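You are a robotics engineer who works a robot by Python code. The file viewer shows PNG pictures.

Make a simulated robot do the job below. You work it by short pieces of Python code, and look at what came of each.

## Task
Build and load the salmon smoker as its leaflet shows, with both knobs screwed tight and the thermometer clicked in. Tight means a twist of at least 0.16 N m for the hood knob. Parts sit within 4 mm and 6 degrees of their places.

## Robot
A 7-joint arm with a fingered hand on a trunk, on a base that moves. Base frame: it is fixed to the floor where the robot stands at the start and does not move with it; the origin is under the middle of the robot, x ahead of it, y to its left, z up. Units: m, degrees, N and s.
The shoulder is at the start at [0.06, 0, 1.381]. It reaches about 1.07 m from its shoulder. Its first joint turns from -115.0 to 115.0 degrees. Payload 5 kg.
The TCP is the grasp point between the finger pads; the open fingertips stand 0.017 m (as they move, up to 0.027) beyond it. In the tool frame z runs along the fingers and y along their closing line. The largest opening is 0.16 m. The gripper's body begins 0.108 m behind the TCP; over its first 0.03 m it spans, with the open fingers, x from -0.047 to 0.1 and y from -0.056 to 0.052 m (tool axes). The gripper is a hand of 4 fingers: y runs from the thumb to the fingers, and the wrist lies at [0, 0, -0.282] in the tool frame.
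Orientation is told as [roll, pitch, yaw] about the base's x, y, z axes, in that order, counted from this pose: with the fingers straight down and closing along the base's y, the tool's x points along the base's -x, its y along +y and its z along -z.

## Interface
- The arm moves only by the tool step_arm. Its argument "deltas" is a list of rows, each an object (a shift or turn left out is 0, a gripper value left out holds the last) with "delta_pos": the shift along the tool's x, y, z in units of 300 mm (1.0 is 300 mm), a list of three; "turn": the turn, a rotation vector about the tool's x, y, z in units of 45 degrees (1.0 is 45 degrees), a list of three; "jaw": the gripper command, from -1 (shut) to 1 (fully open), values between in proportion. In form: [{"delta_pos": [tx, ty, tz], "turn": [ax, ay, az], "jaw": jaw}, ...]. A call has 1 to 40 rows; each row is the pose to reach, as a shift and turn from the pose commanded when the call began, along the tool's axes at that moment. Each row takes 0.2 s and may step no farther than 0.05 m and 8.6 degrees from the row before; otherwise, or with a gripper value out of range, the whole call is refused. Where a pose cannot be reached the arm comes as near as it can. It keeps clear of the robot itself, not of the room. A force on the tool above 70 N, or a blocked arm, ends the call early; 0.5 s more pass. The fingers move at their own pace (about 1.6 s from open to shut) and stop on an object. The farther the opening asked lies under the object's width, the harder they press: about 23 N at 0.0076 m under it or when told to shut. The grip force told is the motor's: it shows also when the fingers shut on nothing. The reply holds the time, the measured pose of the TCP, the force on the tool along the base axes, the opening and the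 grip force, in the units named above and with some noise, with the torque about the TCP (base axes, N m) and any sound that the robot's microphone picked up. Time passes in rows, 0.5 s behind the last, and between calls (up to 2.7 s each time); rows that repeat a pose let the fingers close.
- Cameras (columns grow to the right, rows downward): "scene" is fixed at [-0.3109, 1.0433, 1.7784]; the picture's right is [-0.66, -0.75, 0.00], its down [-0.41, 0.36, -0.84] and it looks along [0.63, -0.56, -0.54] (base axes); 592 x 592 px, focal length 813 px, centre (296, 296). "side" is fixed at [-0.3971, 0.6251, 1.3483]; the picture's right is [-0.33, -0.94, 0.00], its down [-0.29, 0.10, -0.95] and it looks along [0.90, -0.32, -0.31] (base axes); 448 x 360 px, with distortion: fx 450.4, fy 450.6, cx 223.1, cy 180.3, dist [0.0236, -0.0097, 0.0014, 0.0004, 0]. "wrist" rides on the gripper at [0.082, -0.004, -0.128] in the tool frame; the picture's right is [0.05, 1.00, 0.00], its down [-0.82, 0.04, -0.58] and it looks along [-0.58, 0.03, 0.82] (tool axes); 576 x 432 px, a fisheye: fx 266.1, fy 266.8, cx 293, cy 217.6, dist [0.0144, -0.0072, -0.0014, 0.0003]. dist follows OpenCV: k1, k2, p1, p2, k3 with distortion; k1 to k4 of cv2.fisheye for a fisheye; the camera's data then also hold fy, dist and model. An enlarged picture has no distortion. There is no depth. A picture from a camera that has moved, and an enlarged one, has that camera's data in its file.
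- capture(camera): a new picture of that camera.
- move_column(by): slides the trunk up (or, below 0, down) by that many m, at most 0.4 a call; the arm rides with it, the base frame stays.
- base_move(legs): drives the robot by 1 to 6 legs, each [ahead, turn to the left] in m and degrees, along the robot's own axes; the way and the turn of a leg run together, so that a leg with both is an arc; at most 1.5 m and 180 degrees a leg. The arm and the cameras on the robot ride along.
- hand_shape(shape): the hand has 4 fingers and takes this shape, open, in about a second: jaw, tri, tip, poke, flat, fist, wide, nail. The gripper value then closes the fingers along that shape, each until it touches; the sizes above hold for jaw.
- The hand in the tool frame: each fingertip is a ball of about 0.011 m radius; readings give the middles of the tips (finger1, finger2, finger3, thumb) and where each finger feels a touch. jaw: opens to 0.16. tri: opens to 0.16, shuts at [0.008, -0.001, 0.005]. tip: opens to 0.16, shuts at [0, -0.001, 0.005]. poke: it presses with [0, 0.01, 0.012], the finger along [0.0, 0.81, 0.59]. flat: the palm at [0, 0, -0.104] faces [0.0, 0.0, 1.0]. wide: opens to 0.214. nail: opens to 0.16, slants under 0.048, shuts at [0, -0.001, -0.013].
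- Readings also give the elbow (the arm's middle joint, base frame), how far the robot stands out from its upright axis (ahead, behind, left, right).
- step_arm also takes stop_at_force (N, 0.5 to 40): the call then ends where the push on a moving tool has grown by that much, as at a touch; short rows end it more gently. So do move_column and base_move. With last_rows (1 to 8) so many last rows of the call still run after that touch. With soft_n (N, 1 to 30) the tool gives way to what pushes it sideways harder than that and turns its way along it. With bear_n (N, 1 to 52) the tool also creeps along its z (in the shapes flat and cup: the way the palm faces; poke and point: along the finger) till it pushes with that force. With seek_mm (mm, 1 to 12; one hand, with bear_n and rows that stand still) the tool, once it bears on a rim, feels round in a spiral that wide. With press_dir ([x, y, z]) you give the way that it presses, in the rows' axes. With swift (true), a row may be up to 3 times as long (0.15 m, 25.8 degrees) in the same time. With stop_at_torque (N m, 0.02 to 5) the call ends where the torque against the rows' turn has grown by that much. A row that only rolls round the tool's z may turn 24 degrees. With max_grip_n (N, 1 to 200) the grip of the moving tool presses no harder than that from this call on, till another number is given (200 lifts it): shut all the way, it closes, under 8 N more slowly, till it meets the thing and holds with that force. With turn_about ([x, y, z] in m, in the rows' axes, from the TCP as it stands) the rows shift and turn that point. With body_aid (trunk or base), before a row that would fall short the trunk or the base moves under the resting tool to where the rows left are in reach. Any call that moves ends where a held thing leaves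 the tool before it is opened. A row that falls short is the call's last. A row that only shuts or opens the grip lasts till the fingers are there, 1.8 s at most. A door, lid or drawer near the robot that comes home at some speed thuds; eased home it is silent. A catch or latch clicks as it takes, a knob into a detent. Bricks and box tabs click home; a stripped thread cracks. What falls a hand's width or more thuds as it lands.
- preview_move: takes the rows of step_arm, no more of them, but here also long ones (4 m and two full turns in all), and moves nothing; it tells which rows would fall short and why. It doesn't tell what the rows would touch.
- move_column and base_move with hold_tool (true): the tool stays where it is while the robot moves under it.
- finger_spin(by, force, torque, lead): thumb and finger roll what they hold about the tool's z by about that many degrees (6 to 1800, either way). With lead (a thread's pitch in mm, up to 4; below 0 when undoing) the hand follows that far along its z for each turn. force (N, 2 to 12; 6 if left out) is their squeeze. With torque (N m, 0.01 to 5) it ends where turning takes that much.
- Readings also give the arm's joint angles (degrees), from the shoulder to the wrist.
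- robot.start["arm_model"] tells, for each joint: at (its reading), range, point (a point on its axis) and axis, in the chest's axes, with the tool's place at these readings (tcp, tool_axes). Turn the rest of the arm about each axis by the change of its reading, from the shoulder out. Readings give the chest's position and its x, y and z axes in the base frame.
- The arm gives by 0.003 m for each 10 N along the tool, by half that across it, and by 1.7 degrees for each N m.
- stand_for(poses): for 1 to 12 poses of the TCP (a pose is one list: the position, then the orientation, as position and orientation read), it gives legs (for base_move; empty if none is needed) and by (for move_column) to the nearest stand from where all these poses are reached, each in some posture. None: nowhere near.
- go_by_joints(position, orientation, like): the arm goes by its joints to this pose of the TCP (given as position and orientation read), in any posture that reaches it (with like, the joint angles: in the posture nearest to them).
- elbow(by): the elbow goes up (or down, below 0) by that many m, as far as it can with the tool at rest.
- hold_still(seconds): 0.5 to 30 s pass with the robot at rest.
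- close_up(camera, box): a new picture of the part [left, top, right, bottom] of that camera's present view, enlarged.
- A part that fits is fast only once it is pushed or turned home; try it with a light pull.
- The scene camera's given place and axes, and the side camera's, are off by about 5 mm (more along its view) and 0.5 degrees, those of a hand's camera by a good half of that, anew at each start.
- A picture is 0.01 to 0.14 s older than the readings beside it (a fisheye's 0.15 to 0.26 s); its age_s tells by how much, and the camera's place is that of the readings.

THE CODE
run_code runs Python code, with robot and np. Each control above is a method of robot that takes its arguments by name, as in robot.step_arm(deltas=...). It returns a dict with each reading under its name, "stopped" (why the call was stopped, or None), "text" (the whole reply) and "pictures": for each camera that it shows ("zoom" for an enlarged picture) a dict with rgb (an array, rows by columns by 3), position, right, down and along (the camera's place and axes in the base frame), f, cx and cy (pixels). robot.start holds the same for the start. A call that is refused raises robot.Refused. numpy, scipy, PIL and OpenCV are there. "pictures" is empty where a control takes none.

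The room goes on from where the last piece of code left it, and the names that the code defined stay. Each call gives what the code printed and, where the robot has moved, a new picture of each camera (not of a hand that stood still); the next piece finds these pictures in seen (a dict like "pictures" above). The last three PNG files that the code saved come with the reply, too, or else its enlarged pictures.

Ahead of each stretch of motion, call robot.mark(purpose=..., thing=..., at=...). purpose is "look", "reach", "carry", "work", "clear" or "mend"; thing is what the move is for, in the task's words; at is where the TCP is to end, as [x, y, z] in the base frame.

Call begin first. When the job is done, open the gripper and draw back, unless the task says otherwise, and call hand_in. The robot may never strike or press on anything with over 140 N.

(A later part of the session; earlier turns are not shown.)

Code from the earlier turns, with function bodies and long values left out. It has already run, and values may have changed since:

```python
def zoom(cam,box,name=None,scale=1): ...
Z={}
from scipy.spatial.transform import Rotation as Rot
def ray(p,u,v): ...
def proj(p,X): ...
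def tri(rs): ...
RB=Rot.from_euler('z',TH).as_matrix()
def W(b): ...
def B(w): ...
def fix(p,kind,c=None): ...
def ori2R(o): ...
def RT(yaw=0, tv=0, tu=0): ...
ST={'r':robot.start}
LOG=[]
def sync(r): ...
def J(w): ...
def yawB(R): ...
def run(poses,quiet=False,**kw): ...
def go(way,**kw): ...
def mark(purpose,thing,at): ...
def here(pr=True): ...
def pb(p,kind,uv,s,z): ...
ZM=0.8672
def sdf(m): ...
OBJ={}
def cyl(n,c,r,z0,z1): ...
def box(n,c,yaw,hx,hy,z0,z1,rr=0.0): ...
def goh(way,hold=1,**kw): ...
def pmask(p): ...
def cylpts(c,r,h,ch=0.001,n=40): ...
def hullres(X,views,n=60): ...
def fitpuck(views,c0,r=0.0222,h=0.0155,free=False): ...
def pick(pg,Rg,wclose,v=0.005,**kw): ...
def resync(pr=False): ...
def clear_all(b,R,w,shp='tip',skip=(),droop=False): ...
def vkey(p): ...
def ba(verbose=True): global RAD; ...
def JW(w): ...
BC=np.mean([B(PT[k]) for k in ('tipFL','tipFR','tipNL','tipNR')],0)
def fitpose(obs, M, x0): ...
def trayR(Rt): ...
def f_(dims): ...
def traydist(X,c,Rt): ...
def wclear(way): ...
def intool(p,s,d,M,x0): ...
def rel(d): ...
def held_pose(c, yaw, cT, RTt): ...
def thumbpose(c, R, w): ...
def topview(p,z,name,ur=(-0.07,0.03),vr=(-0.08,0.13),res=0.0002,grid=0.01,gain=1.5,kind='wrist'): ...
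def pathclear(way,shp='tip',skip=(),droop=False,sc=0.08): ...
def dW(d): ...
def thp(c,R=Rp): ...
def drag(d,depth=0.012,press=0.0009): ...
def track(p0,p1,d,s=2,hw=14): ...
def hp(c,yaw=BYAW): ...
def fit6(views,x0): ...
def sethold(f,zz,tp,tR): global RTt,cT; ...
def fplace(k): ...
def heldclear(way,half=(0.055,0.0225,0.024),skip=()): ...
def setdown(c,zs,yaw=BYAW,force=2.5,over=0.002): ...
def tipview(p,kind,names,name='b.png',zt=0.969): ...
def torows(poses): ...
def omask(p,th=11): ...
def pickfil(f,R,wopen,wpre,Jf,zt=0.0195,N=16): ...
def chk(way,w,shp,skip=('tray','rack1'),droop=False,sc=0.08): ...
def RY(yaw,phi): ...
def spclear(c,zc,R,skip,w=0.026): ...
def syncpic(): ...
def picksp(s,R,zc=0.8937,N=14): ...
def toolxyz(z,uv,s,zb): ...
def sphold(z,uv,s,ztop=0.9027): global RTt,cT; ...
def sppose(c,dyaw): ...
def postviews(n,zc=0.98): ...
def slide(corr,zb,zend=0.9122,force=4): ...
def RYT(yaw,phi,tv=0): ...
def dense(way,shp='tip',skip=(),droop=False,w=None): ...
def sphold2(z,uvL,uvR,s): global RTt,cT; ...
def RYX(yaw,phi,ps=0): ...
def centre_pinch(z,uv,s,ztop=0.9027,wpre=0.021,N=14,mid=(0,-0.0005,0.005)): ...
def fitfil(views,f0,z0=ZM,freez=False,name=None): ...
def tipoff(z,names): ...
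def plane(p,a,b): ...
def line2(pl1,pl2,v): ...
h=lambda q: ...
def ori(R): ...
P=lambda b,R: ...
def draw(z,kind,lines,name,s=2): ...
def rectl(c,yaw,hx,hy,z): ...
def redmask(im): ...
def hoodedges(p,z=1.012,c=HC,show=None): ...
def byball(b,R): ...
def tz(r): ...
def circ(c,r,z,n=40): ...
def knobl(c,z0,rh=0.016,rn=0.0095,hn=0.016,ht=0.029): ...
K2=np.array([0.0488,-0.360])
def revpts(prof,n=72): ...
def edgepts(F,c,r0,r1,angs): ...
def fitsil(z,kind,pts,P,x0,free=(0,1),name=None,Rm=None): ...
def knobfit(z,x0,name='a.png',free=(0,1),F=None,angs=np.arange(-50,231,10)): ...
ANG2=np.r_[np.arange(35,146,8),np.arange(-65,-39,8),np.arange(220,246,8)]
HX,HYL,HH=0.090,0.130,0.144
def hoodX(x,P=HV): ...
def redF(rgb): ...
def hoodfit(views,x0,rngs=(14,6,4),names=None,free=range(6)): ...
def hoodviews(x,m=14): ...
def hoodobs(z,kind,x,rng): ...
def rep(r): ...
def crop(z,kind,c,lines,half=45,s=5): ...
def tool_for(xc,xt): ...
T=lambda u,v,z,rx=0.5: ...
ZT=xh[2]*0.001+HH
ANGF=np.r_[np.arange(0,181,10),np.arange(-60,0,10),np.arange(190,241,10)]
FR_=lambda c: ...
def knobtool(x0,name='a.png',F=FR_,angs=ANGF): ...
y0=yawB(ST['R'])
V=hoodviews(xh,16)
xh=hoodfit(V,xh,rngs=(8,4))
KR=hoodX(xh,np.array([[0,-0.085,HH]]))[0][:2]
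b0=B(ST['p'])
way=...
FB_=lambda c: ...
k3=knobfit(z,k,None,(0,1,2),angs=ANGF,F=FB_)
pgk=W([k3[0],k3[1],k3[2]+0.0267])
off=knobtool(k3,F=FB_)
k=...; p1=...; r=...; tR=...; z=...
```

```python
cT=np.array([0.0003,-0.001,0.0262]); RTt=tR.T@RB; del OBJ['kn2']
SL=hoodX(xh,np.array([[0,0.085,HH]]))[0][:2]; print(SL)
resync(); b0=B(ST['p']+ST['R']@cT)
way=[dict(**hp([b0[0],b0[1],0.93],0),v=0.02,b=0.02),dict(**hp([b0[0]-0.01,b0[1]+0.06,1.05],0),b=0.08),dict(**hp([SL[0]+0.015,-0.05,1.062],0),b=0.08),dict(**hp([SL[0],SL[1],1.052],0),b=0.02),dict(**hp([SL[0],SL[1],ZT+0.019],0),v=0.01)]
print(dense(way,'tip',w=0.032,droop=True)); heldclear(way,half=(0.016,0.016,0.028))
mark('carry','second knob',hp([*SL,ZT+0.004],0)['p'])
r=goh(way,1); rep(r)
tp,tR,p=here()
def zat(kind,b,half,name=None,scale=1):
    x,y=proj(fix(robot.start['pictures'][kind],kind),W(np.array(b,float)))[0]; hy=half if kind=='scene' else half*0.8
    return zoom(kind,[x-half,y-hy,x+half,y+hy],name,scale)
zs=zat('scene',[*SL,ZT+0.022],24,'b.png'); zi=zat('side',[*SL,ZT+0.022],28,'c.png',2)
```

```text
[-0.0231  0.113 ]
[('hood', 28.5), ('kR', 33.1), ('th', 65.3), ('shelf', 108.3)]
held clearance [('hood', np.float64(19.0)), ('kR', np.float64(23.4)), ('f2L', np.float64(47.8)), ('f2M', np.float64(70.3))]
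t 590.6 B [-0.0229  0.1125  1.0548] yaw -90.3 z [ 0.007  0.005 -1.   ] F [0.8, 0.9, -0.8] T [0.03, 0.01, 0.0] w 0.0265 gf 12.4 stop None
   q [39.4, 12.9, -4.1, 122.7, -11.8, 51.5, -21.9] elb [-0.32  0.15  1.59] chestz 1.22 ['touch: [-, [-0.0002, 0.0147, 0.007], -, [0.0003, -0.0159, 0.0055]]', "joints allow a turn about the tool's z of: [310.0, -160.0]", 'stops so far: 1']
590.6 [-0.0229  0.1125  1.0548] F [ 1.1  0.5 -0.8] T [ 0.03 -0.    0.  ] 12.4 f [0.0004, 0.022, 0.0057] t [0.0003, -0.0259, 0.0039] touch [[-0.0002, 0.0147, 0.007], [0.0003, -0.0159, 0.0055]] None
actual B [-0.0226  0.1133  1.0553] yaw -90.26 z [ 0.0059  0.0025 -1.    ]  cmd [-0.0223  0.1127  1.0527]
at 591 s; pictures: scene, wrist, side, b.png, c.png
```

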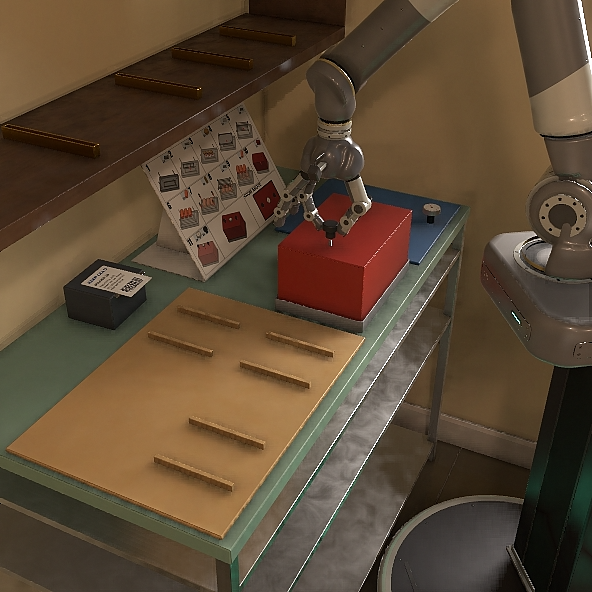

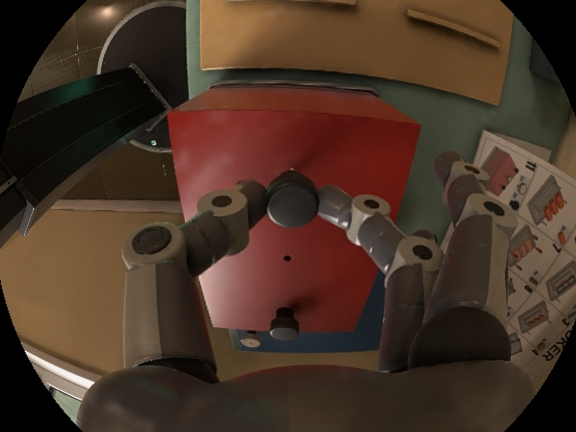

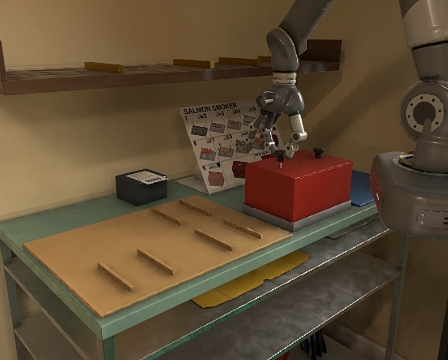

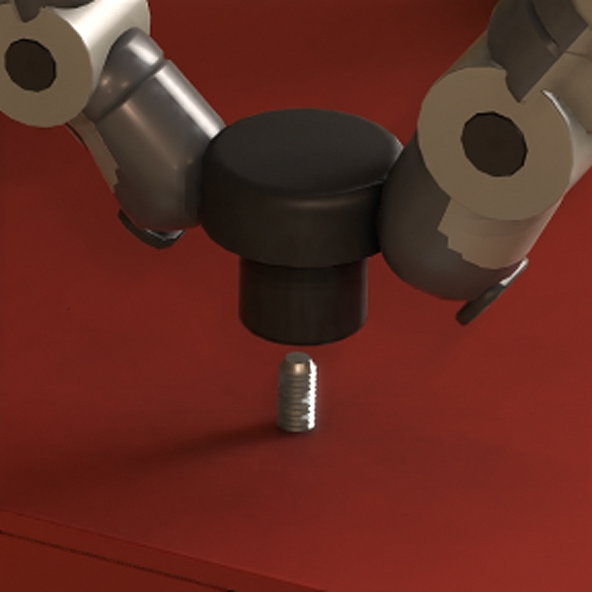

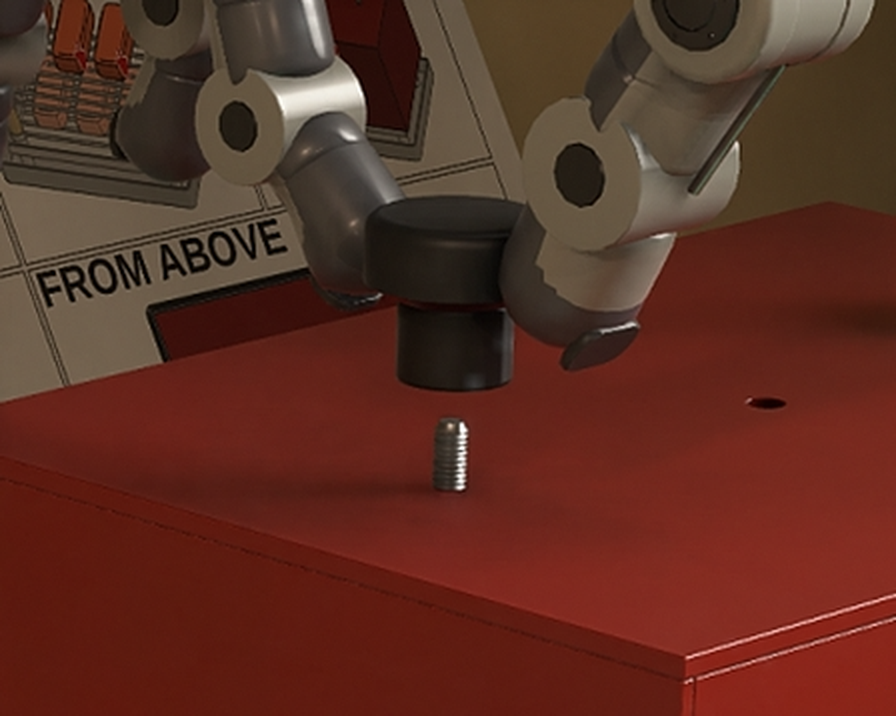

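```python
resync()
mark('work','second knob',ST['p']+[0,0,-0.02])
r=go([dict(p=ST['p']+dW([0.0004,0.0003,-0.006]),R=RT(-90),v=0.003,b=0.001),dict(p=ST['p']+dW([0.0004,0.0003,-0.021]),v=0.002)],stop_at_force=3); rep(r)
tp,tR,p=here()
zs=zat('scene',[*SL,ZT+0.022],24,'b.png'); zi=zat('side',[*SL,ZT+0.022],28,'c.png',2)
```

```text
t 593.0 B [-0.022   0.1122  1.0386] yaw -89.8 z [ 0.002  0.    -1.   ] F [0.3, 0.5, 0.4] T [0.04, -0.03, 0.01] w 0.0266 gf 11.8 stop stopped in row 10: the force on the tool changed by as much as was asked; the commanded pose now lies on the row's line, as far along as the tool got
   q [39.4, 14.8, -4.1, 123.1, -11.2, 49.1, -21.7] elb [-0.31  0.15  1.59] chestz 1.2199 ['touch: [-, [0.0002, 0.0148, 0.0068], -, [0.0001, -0.0168, 0.0054]]', "joints allow a turn about the tool's z of: [310.0, -160.0]", 'stops so far: 1', "stopped in row 10: the force on the tool changed by as much as was asked; the commanded pose now lies on the row's line, as far along as the tool got"]
593.0 [-0.022   0.1122  1.0386] F [0.5 0.3 0.4] T [ 0.03 -0.04  0.01] 11.8 f [0.0004, 0.022, 0.0057] t [0.0003, -0.0259, 0.0039] touch [[0.0002, 0.0148, 0.0068], [0.0001, -0.0168, 0.0054]] stopped in row 10: the force on the tool changed by as much as was asked; the commanded pose now lies on the row's line, as far along as the tool got
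actual B [-0.0236  0.1131  1.0381] yaw -89.80 z [-0.0022 -0.0011 -1.    ]  cmd [-0.022   0.1122  1.0386]
at 593 s; pictures: scene, wrist, side, b.png, c.png
```

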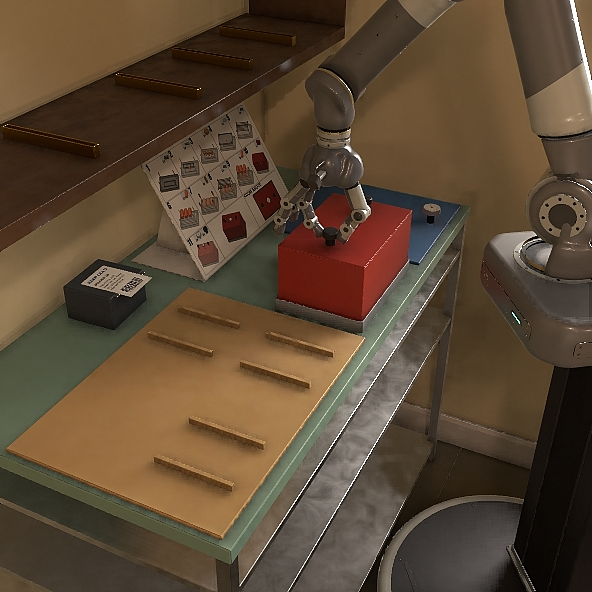

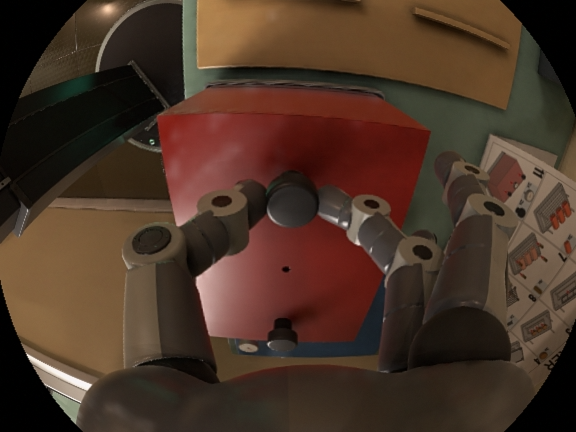

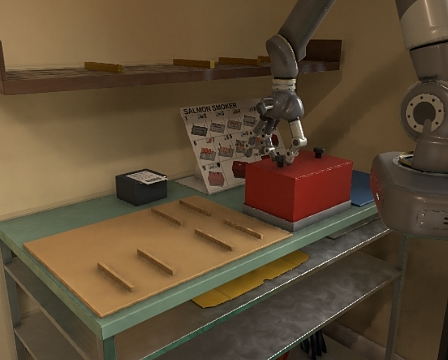

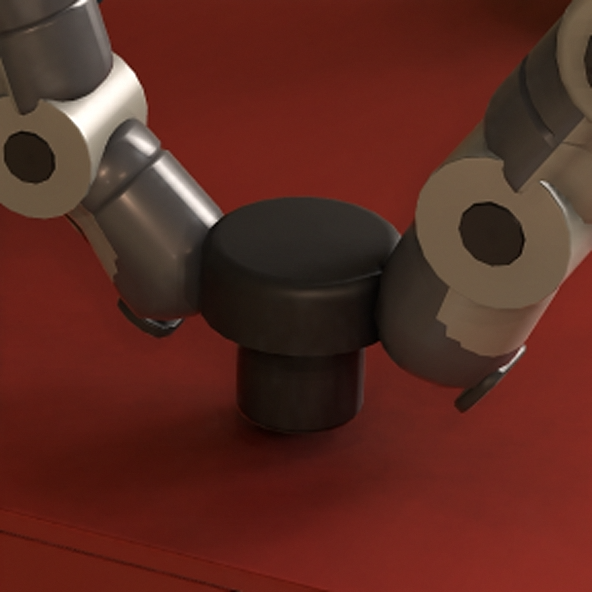

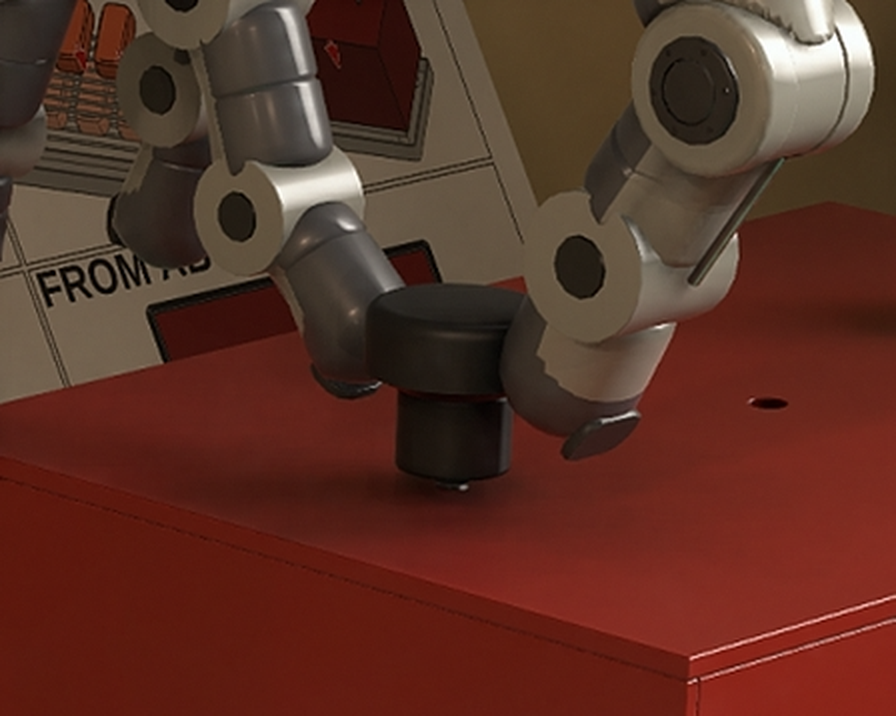

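```python
zi0=zi
r=robot.finger_spin(by=1700,force=10,torque=0.22,lead=1.0); LOG.append(r); print(r['text']); ST['r']=r
sync(r)
zi=zat('side',[*SL,ZT+0.022],28,'c.png',2); zs=zat('scene',[*SL,ZT+0.022],24,'b.png')
V=hoodviews(xh,16); xh=hoodfit(V,xh,rngs=(10,6,4))
```

```text
clock: 661.5
position: [0.668, 0.0783, 1.0345]
orientation: [-1.1, 0.0, 2.2]
contact_force: [-0.6, -0.5, 0.1]
mean force: [-0.19, -0.26, 0.24]
ft_torque: [0.0, 0.02, -0.03]
grip_width: 0.0351
gripper_force: 0.1
shape: tip
fingertips: [[0.0301, 0.1242, -0.0141], [-0.0002, 0.0284, 0.007], [-0.0298, 0.1213, -0.0117], [0.0006, -0.0318, 0.0036]]
joint angles: [-18.1, 92.0, -106.7, 122.7, 33.7, 131.7, 172.8]
elbow: [0.3817, 0.3302, 1.2112]
trunk travel left (down, up): [-0.83, 0.16]
robot x, y, heading: [0.223, -0.0899, 58.6]
stands out: [0.511, 0.302, 0.345, 0.355]
chest position: [0.2215, -0.088, 1.2124]
chest axes: [[0.5215, 0.8532, -0.0001], [-0.8532, 0.5215, 0.0], [0.0, 0.0001, 1.0]]
stops so far: 1
fingers rolled: 1190.0
strokes: 7
hood mm/deg [-23.83  27.52 863.19   0.13   0.01  -0.37] n [53, 53] med 0.13
at 661 s; pictures: scene, wrist, side, c.png, b.png
```

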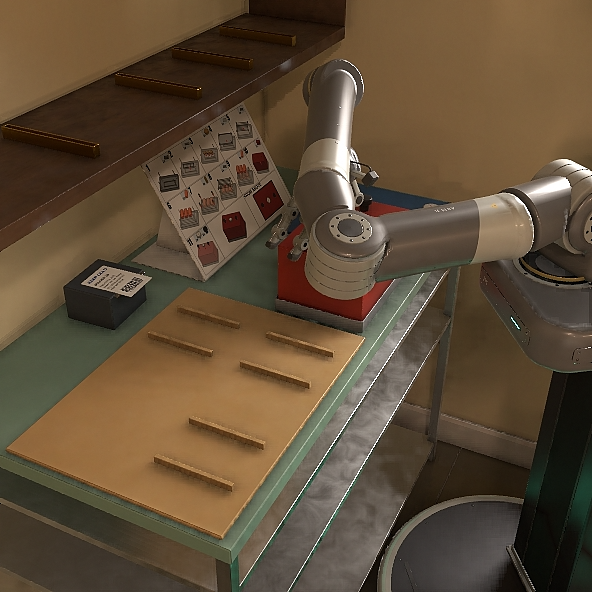

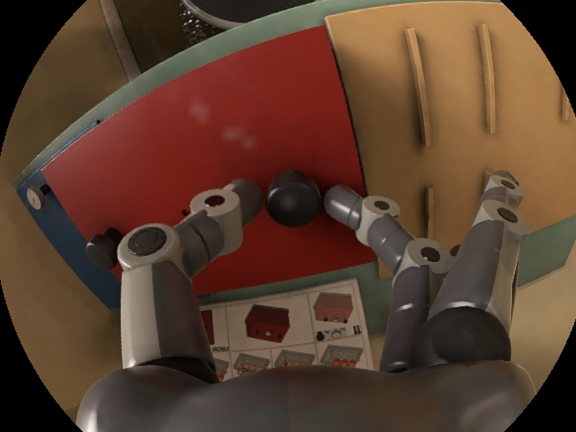

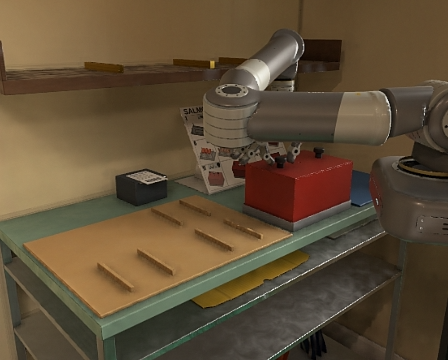

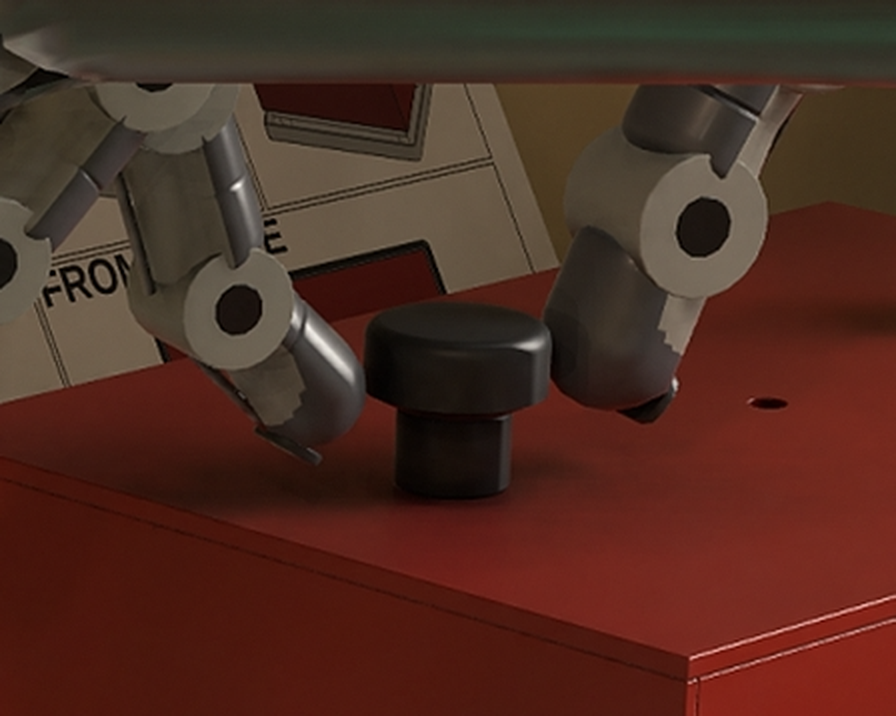

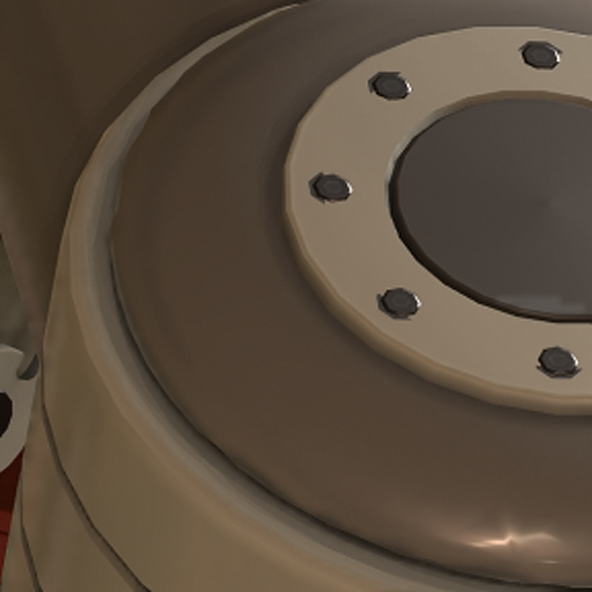

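```python
resync(); b0=B(ST['p']); y0=yawB(ST['R'])-360; print(b0,y0)
mark('work','second knob',ST['p'])
pk=W([-0.0235,0.1128,b0[2]])
ys=[y0+8,y0+20]; ys=[y0+8]+list(np.linspace(y0+24,-70,15))+[-62,-60]
ps=[(ST['p'],ST['R'],J(0.05))]+[(pk,RT(y_),J(0.05)) for y_ in ys]
r=run(ps)
off=knobtool([*SL,ZT+0.0005])
```

```text
[-0.0224  0.1127  1.0349] -380.30227254760115
t 666.2 B [-0.0234  0.1129  1.0361] yaw -60.1 z [-0.002  0.007 -1.   ] F [-0.7, -0.5, -0.2] T [0.01, -0.04, -0.01] w 0.0489 gf 0.0 stop None
   q [-2.3, 20.9, -51.6, 122.9, 8.9, 54.1, -72.2] elb [-0.3   0.24  1.56] chestz 1.2123 ["joints allow a turn about the tool's z of: [340.0, -120.0]", 'stops so far: 1']
actual B [-0.024   0.1132  1.0357] yaw -60.06 z [-0.0032  0.0018 -1.    ]  cmd [-0.0235  0.1128  1.0349]
fit [-0.0233  0.1122  1.008 ] res px med 0.6 mean -0.2
fit [-0.0232  0.1122  1.0079] res px med 0.4 mean 0.0
in tool [-0.0012  0.0002  0.0056] [-0.0013  0.0002  0.0057]
at 666 s; pictures: scene, wrist, side, a.png
```

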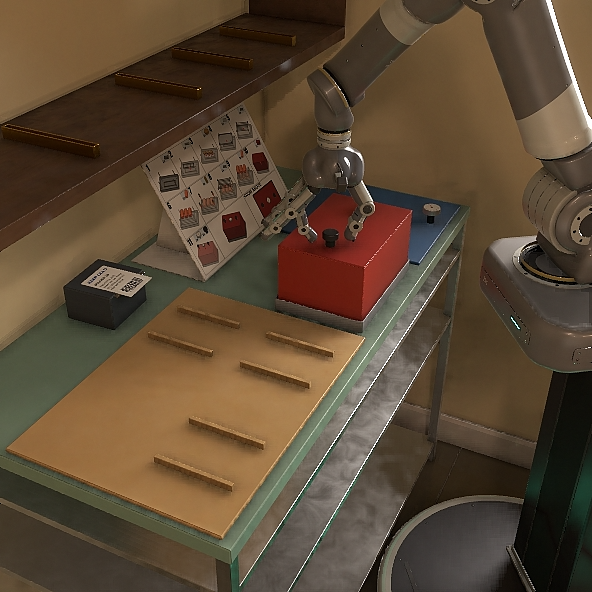

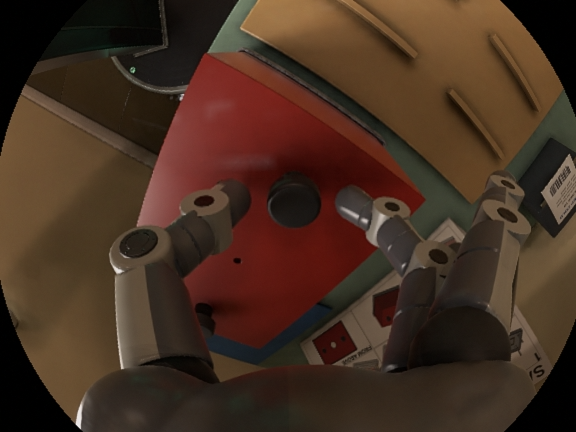

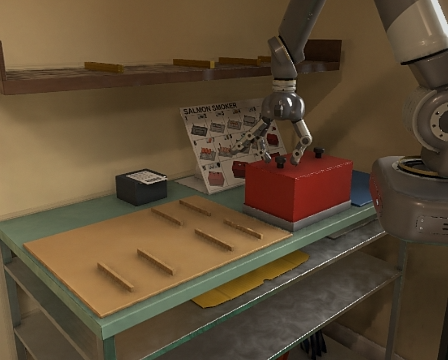

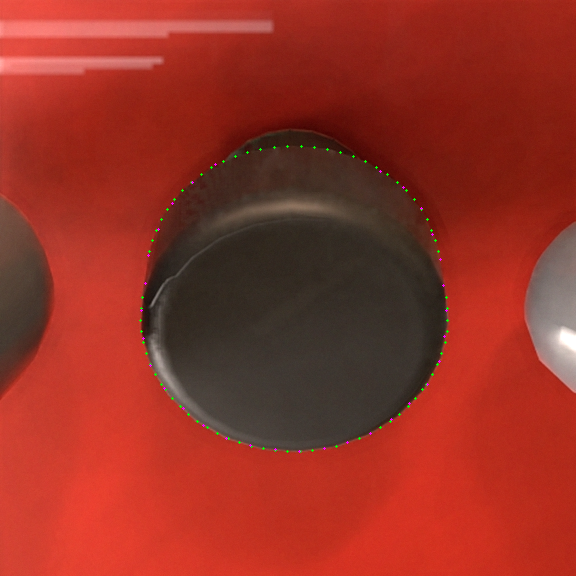

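```python
resync(); p1=rel([off[0],off[1],0.001])
r=run([(p1,ST['R'],J(0.038)),(p1,ST['R'],J(0.038)),(p1,ST['R'],-1),(p1,ST['R'],-1)],max_grip_n=14); rep(r)
y0=yawB(ST['R']); pk=ST['p'].copy()
r=run([(pk+[0,0,-0.001*8*i/360],RT(y0-8*i),-1) for i in range(1,37)],stop_at_torque=0.10); rep(r)
print('turned',(y0-yawB(ST['R']))%360)
zi=zat('side',[*SL,ZT+0.022],28,'c.png',2)
V=hoodviews(xh,16); xh=hoodfit(V,xh,rngs=(10,6,4))
```

```text
t 668.4 B [-0.0226  0.1113  1.0352] yaw -60.5 z [-0.001  0.009 -1.   ] F [-0.4, 0.0, 0.5] T [0.01, 0.0, -0.01] w 0.0273 gf 14.1 stop None
   q [-1.9, 21.3, -51.4, 122.6, 9.3, 54.1, -72.4] elb [-0.3   0.24  1.56] chestz 1.2123 ['mean force: [0.23, -0.2, 0.28]', 'touch: [-, [0.0008, 0.0152, 0.0065], -, [0.0004, -0.0162, 0.0054]]', "joints allow a turn about the tool's z of: [340.0, -120.0]", 'stops so far: 1']
668.4 [-0.0226  0.1113  1.0352] F [-0.4  0.2  0.5] T [ 0.01 -0.   -0.01] 14.1 f [-0.0004, 0.0211, 0.0053] t [-0.0004, -0.0261, 0.004] touch [[0.0008, 0.0152, 0.0065], [0.0004, -0.0162, 0.0054]] None
t 675.3 B [-0.0226  0.1119  1.0353] yaw 52.3 z [ 0.015  0.006 -1.   ] F [-1.8, -1.7, 0.7] T [0.01, 0.05, -0.25] w 0.0261 gf 13.6 stop stopped in row 33: the torque grew by the amount asked; the commanded pose is now the measured one
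   q [-21.4, 76.0, -98.6, 123.4, 39.7, 108.4, 115.9] elb [-0.21  0.46  1.31] chestz 1.2093 ['touch: [-, [0.0016, 0.0148, 0.0066], -, [-0.0006, -0.0158, 0.0052]]', "joints allow a turn about the tool's z of: [100.0, -360.0]", 'stops so far: 1', 'stopped in row 33: the torque grew by the amount asked; the commanded pose is now the measured one']
675.3 [-0.0226  0.1119  1.0353] F [-2.3 -0.9  0.7] T [ 0.03  0.04 -0.25] 13.6 f [0.0001, 0.0234, 0.0059] t [-0.0004, -0.0261, 0.004] touch [[0.0016, 0.0148, 0.0066], [-0.0006, -0.0158, 0.0052]] stopped in row 33: the torque grew by the amount asked; the commanded pose is now the measured one
turned 247.63492963253387
hood mm/deg [-23.21  28.24 863.31   0.17   0.11  -0.88] n [59, 51] med 0.12
at 675 s; pictures: scene, wrist, side, c.png
```

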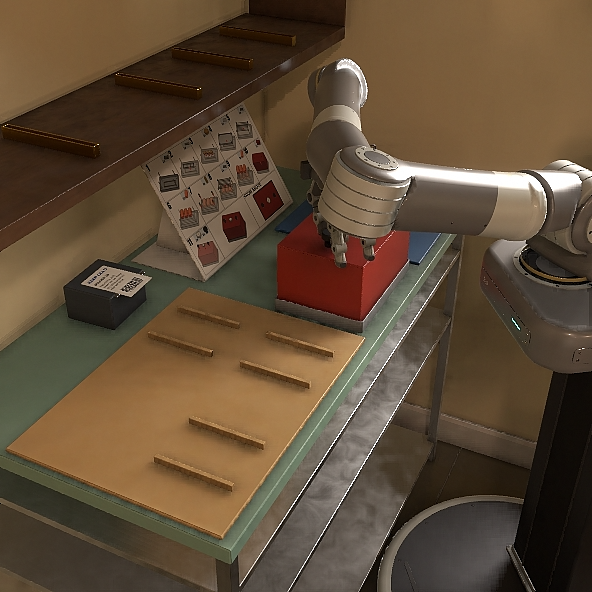

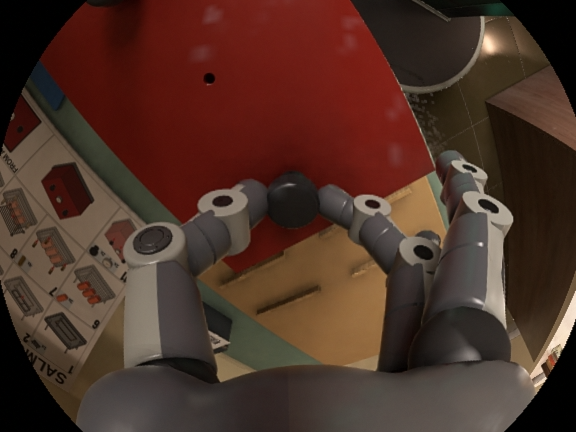

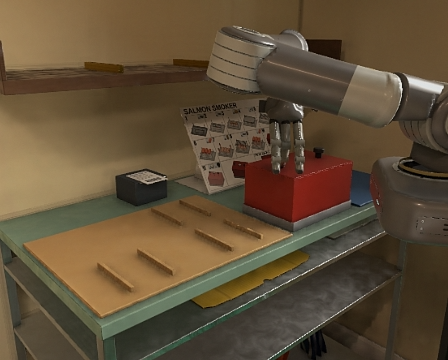

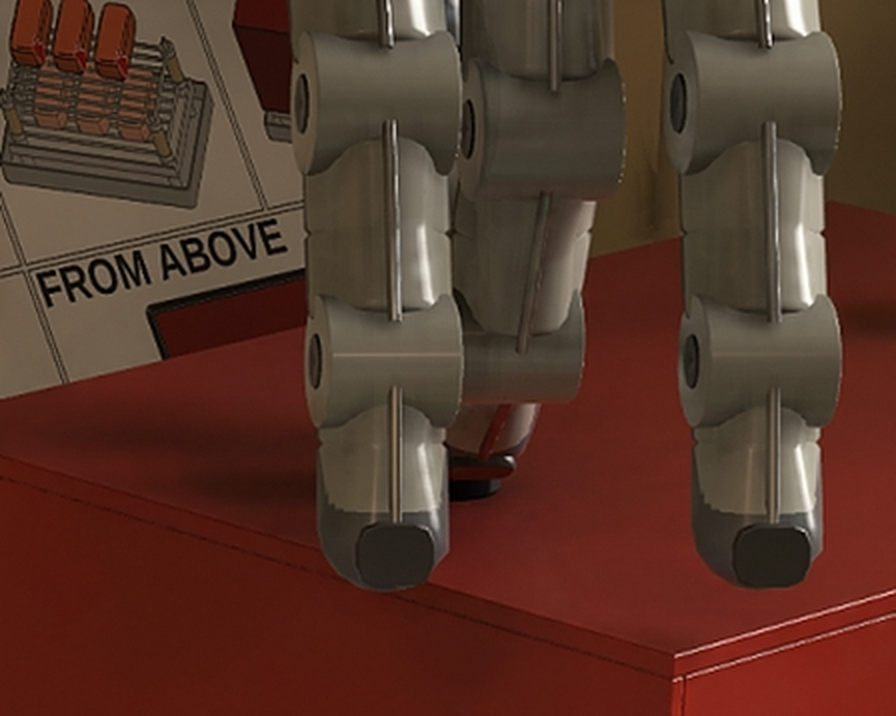

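```python
y0=yawB(ST['R']); pk=ST['p'].copy(); Rk=ST['R'].copy(); a=0; tq=-0.25
for i in range(12):
    a+=3.0 if tq<-0.05 else (1.5 if tq<0.13 else 0.8)
    r=run([(pk,Rk@Rot.from_euler('z',a,degrees=True).as_matrix(),-1)],quiet=True,max_grip_n=200); tq=r['ft_torque'][2]
    print(a,r['clock'],r['ft_torque'],r['contact_force'],r['gripper_force'],round(yawB(ori2R(r['orientation'])),1),r['stopped'],[l for l in r['text'].split('\n') if 'sound' in l or 'heard' in l])
    if tq>=0.21 or r['stopped']: break
print([ (i,[l for l in r_['text'].split('\n') if 'sound' in l.lower() or 'crack' in l or 'click' in l or 'thud' in l]) for i,r_ in enumerate(LOG) if any(w in r_['text'] for w in ('sound','crack','click','thud'))])
```

```text
3.0 676.0 [0.01, 0.04, 0.01] [1.0, -1.3, -0.6] 10.0 49.5 None []
4.5 676.7 [-0.01, 0.0, 0.09] [-1.5, -2.2, 1.1] 17.0 48.1 None []
6.0 677.2 [0.03, 0.06, 0.18] [0.6, -0.8, -0.5] 22.9 47.2 None []
6.8 678.0 [-0.01, 0.06, 0.24] [0.0, -1.2, 0.5] 23.3 46.6 None []
[]
at 678 s; pictures: scene, wrist, side
```

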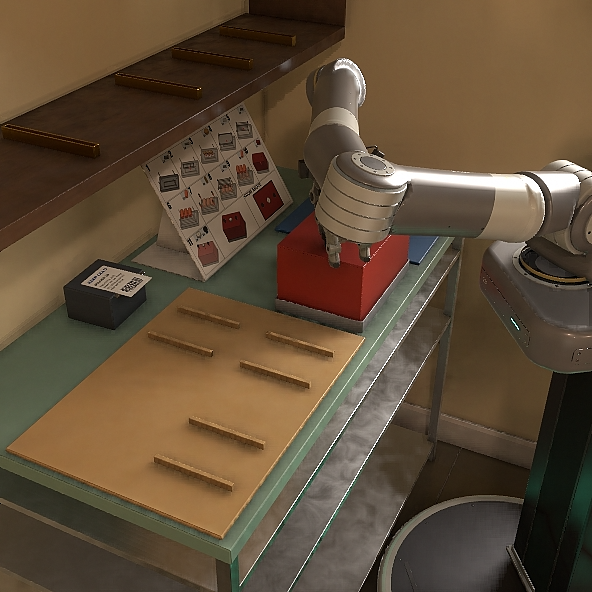

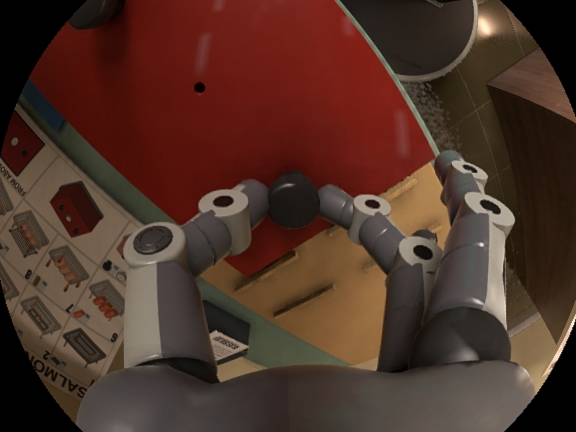

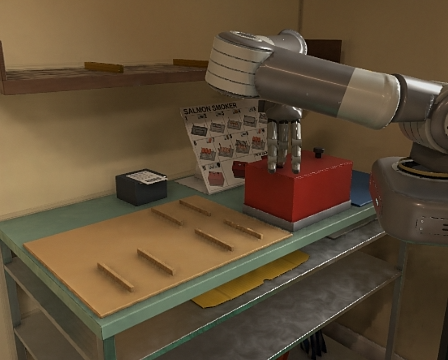

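```python
c_=pb(Z['th_a'],'wrist',(303,310),1,0.906); t_=pb(Z['th_a'],'wrist',(218,366),1,0.906); NEED=np.degrees(np.arctan2(t_[1]-c_[1],t_[0]-c_[0])); print(c_,NEED, pb(Z['th_sc'],'scene',(294,213.5),1,0.906))
mark('clear','second knob',ST['p']+[0,0,0.03])
r=run([(ST['p'],ST['R'],J(0.056))]); b0=B(ST['p'])
cyl('kL',SL,0.0165,ZT,ZT+0.0285)
TH=np.array([-0.0955,-0.3285])
way=[dict(p=W(b0+[0,0,0.042]),b=0.012),dict(p=W([-0.05,-0.13,1.08]),R=RT(-290),b=0.08),dict(p=W([*TH,1.0]),R=RT(-270),b=0.05),dict(p=W([*TH,0.938]),v=0.02)]
print(dense(way,'tip',w=0.056))
mark('reach','thermometer',W([*TH,0.908]))
r=goh(way,1)
tp,tR,p=here(); z=zoom('wrist',[243,130,343,230],name='a.png')
```

```text
[-0.0942 -0.3278  0.906 ] -53.00899070105179 [-0.0946 -0.3295  0.906 ]
t 679.7 B [-0.0214  0.1125  1.0373] yaw 46.2 z [ 0.007  0.005 -1.   ] F [0.7, 0.0, -0.5] T [0.02, 0.0, 0.02] w 0.0551 gf 0.1 stop None
   q [-21.0, 77.2, -99.3, 123.1, 39.0, 110.5, 120.8] elb [-0.21  0.46  1.3 ] chestz 1.2094 ['mean force: [-0.17, -0.28, -0.46]', "joints allow a turn about the tool's z of: [90.0, -360.0]", 'stops so far: 1']
[('kL', 10.6), ('th', 21.2), ('kR', 26.7), ('hood', 50.1)]
t 683.3 B [-0.0924 -0.3294  0.9398] yaw 90.3 z [-0.007 -0.004 -1.   ] F [-0.3, -0.7, -0.3] T [-0.01, 0.03, 0.01] w 0.0551 gf 0.0 stop None
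   q [48.5, 68.9, -69.1, 89.5, 42.9, 83.6, 61.4] elb [-0.1   0.05  1.34] chestz 1.2097 ["joints allow a turn about the tool's z of: [140.0, -300.0]", 'stops so far: 1']
actual B [-0.093  -0.3287  0.9401] yaw 90.43 z [-0.0046 -0.0027 -1.    ]  cmd [-0.0955 -0.3285  0.938 ]
at 683 s; pictures: scene, wrist, side, a.png
```

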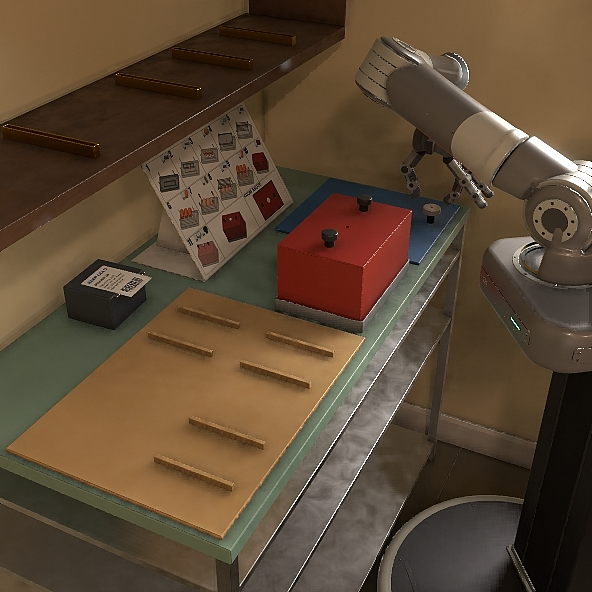

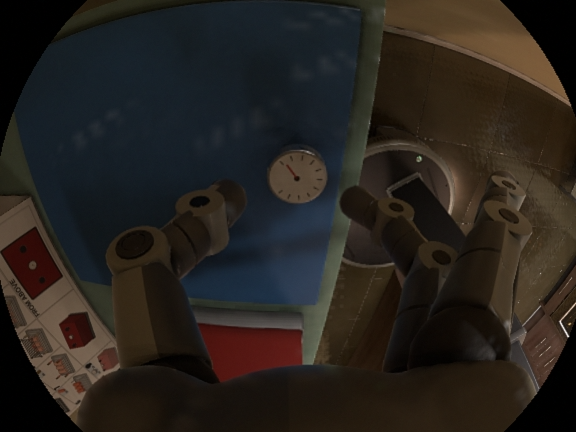

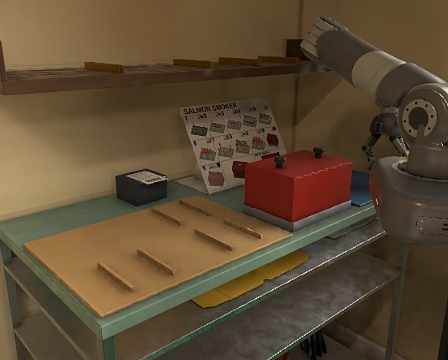

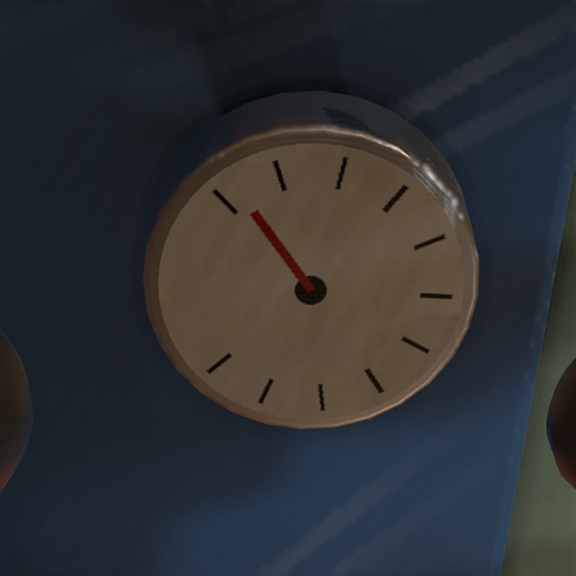

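```python
def dial(z,uvc,uvl,uvr):
    c_=pb(z,'wrist',uvc,1,0.906); print('centre',c_,'dia',np.linalg.norm(pb(z,'wrist',uvl,1,0.9053)-pb(z,'wrist',uvr,1,0.9053))); return c_
c_=dial(z,(311,290),(144,283),(478,280))
a_=pb(z,'wrist',(214,190),1,0.906); b_=pb(z,'wrist',(208,372),1,0.906); g=(a_+b_)/2-c_; GAP=np.degrees(np.arctan2(g[1],g[0])); print('gap direction',GAP)
Zt=Z['th_b']=z
X,e=tri([ray(fix(z,'wrist'),311,290),ray(fix(Z['th_sc'],'scene'),294,213.5),ray(fix(Z['th_a'],'wrist'),303,310)]); print(B(X),e)
resync(); pgk=W([c_[0],c_[1],0.9072])
r=go([dict(p=pgk+[0,0,0.014],R=RT(-270),v=0.01,b=0.004),dict(p=pgk,v=0.005)],stop_at_force=4)
tp,tR,p=here(); z=zoom('wrist',[243,150,343,250],name='a.png'); zs=zoom('scene',[405,180,459,234],name='b.png')
```

```text
centre [-0.0956 -0.329   0.906 ] dia 0.041303642732462134
gap direction -0.6075430912308115
[-0.0949 -0.3285  0.9062] [0.0009059868291150806, 0.0003145749493138517, 0.0009668399323633181]
t 685.0 B [-0.0933 -0.3282  0.908 ] yaw 89.9 z [ 0.003 -0.003 -1.   ] F [-0.5, 0.6, -0.1] T [0.02, -0.01, 0.0] w 0.0551 gf 0.2 stop None
   q [49.1, 71.7, -67.9, 89.9, 47.2, 81.7, 60.8] elb [-0.1   0.05  1.32] chestz 1.2095 ["joints allow a turn about the tool's z of: [130.0, -300.0]", 'stops so far: 1']
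actual B [-0.0953 -0.3283  0.908 ] yaw 90.11 z [ 0.0029  0.0008 -1.    ]  cmd [-0.0956 -0.329   0.9072]
at 685 s; pictures: scene, wrist, side, a.png, b.png
```

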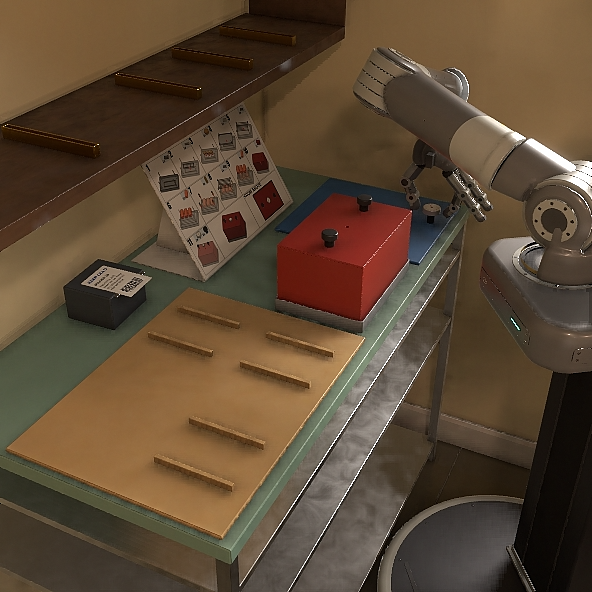

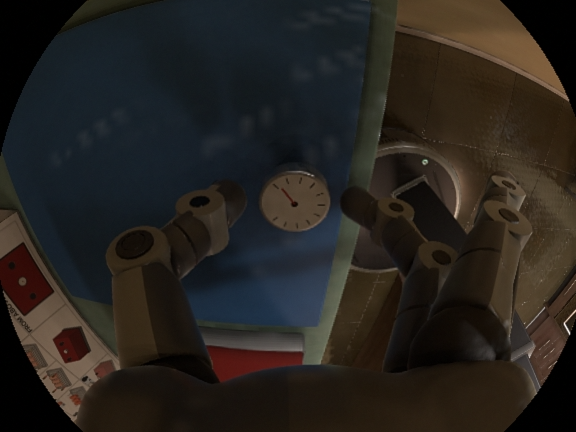

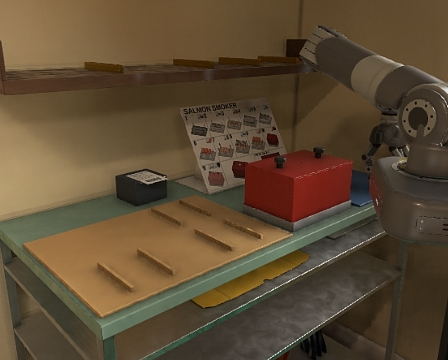

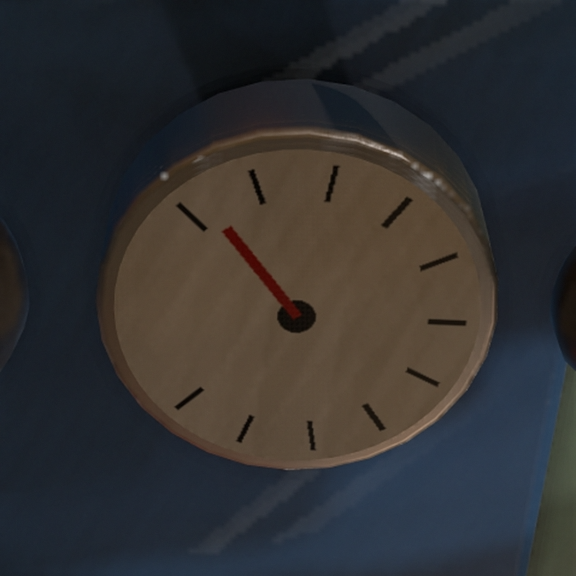

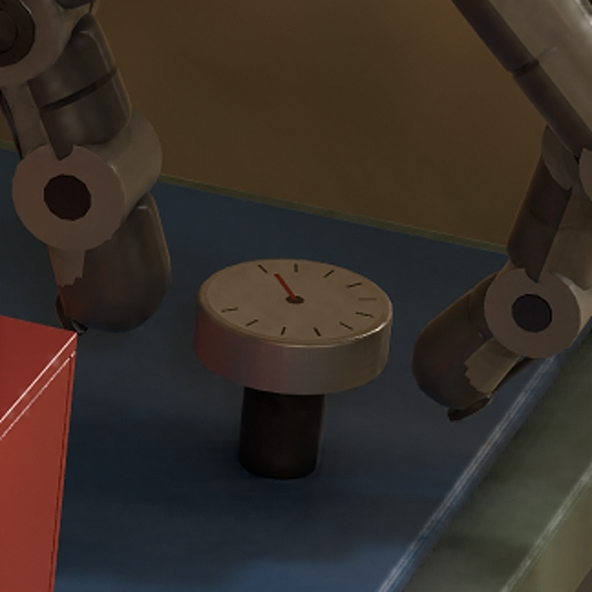

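```python
c_=dial(z,(296.5,316),(98,305),(495,302)); top=tR.T@(W(c_)-tp); print('top in tool',top)
p1=rel([top[0],top[1]+0.0004,0.0008])
r=run([(p1,ST['R'],J(0.047)),(p1,ST['R'],J(0.047)),(p1,ST['R'],-1),(p1,ST['R'],-1)],max_grip_n=14); rep(r)
tp,tR,p=here(); z0=zoom('wrist',[243,150,343,250])
mark('carry','thermometer',W([BC[0],BC[1],ZT+0.02]))
resync()
r=go([dict(p=ST['p']+[0,0,0.036],v=0.005)],stop_at_force=5); rep(r)
tp,tR,p=here(); z=zoom('wrist',[243,150,343,250],name='a.png'); zs=zoom('scene',[405,172,459,226],name='b.png')
```

```text
centre [-0.0956 -0.3281  0.906 ] dia 0.041363032156501355
top in tool [-0.0002  0.0004  0.002 ]
t 687.5 B [-0.0968 -0.3295  0.9069] yaw 89.9 z [ 0.003 -0.003 -1.   ] F [0.4, -0.4, 0.5] T [0.01, -0.03, 0.01] w 0.0379 gf 13.6 stop None
   q [49.1, 71.7, -67.8, 90.2, 47.4, 81.5, 60.7] elb [-0.09  0.04  1.32] chestz 1.2095 ['mean force: [-0.05, -0.11, 0.14]', 'touch: [-, [-0.0008, 0.02, 0.0056], -, [-0.0003, -0.022, 0.0035]]', "joints allow a turn about the tool's z of: [130.0, -300.0]", 'stops so far: 1']
687.5 [-0.0968 -0.3295  0.9069] F [ 0.2 -0.5  0.5] T [-0.   -0.03  0.01] 13.6 f [0.0, 0.0271, 0.0064] t [-0.0001, -0.032, 0.0047] touch [[-0.0008, 0.02, 0.0056], [-0.0003, -0.022, 0.0035]] None
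actual B [-0.096  -0.3272  0.9067] yaw 89.96 z [ 0.0058  0.0008 -1.    ]  cmd [-0.0964 -0.3288  0.9064]
t 689.5 B [-0.0959 -0.3282  0.9427] yaw 89.9 z [ 0.003 -0.003 -1.   ] F [0.7, 0.3, -0.8] T [0.02, 0.0, 0.01] w 0.038 gf 13.5 stop None
   q [48.4, 68.6, -69.5, 90.4, 43.5, 83.8, 60.8] elb [-0.1   0.05  1.34] chestz 1.2095 ['touch: [-, [-0.0001, 0.02, 0.0052], -, [0.0005, -0.0223, 0.0038]]', "joints allow a turn about the tool's z of: [140.0, -300.0]", 'stops so far: 1']
689.5 [-0.0959 -0.3282  0.9427] F [ 0.8  0.  -0.8] T [ 0.02 -0.01  0.01] 13.5 f [0.0, 0.0271, 0.0064] t [-0.0001, -0.032, 0.0047] touch [[-0.0001, 0.02, 0.0052], [0.0005, -0.0223, 0.0038]] None
actual B [-0.0959 -0.3267  0.9412] yaw 89.93 z [ 0.0041  0.0011 -1.    ]  cmd [-0.0963 -0.3281  0.9428]
at 690 s; pictures: scene, wrist, side, a.png, b.png
```

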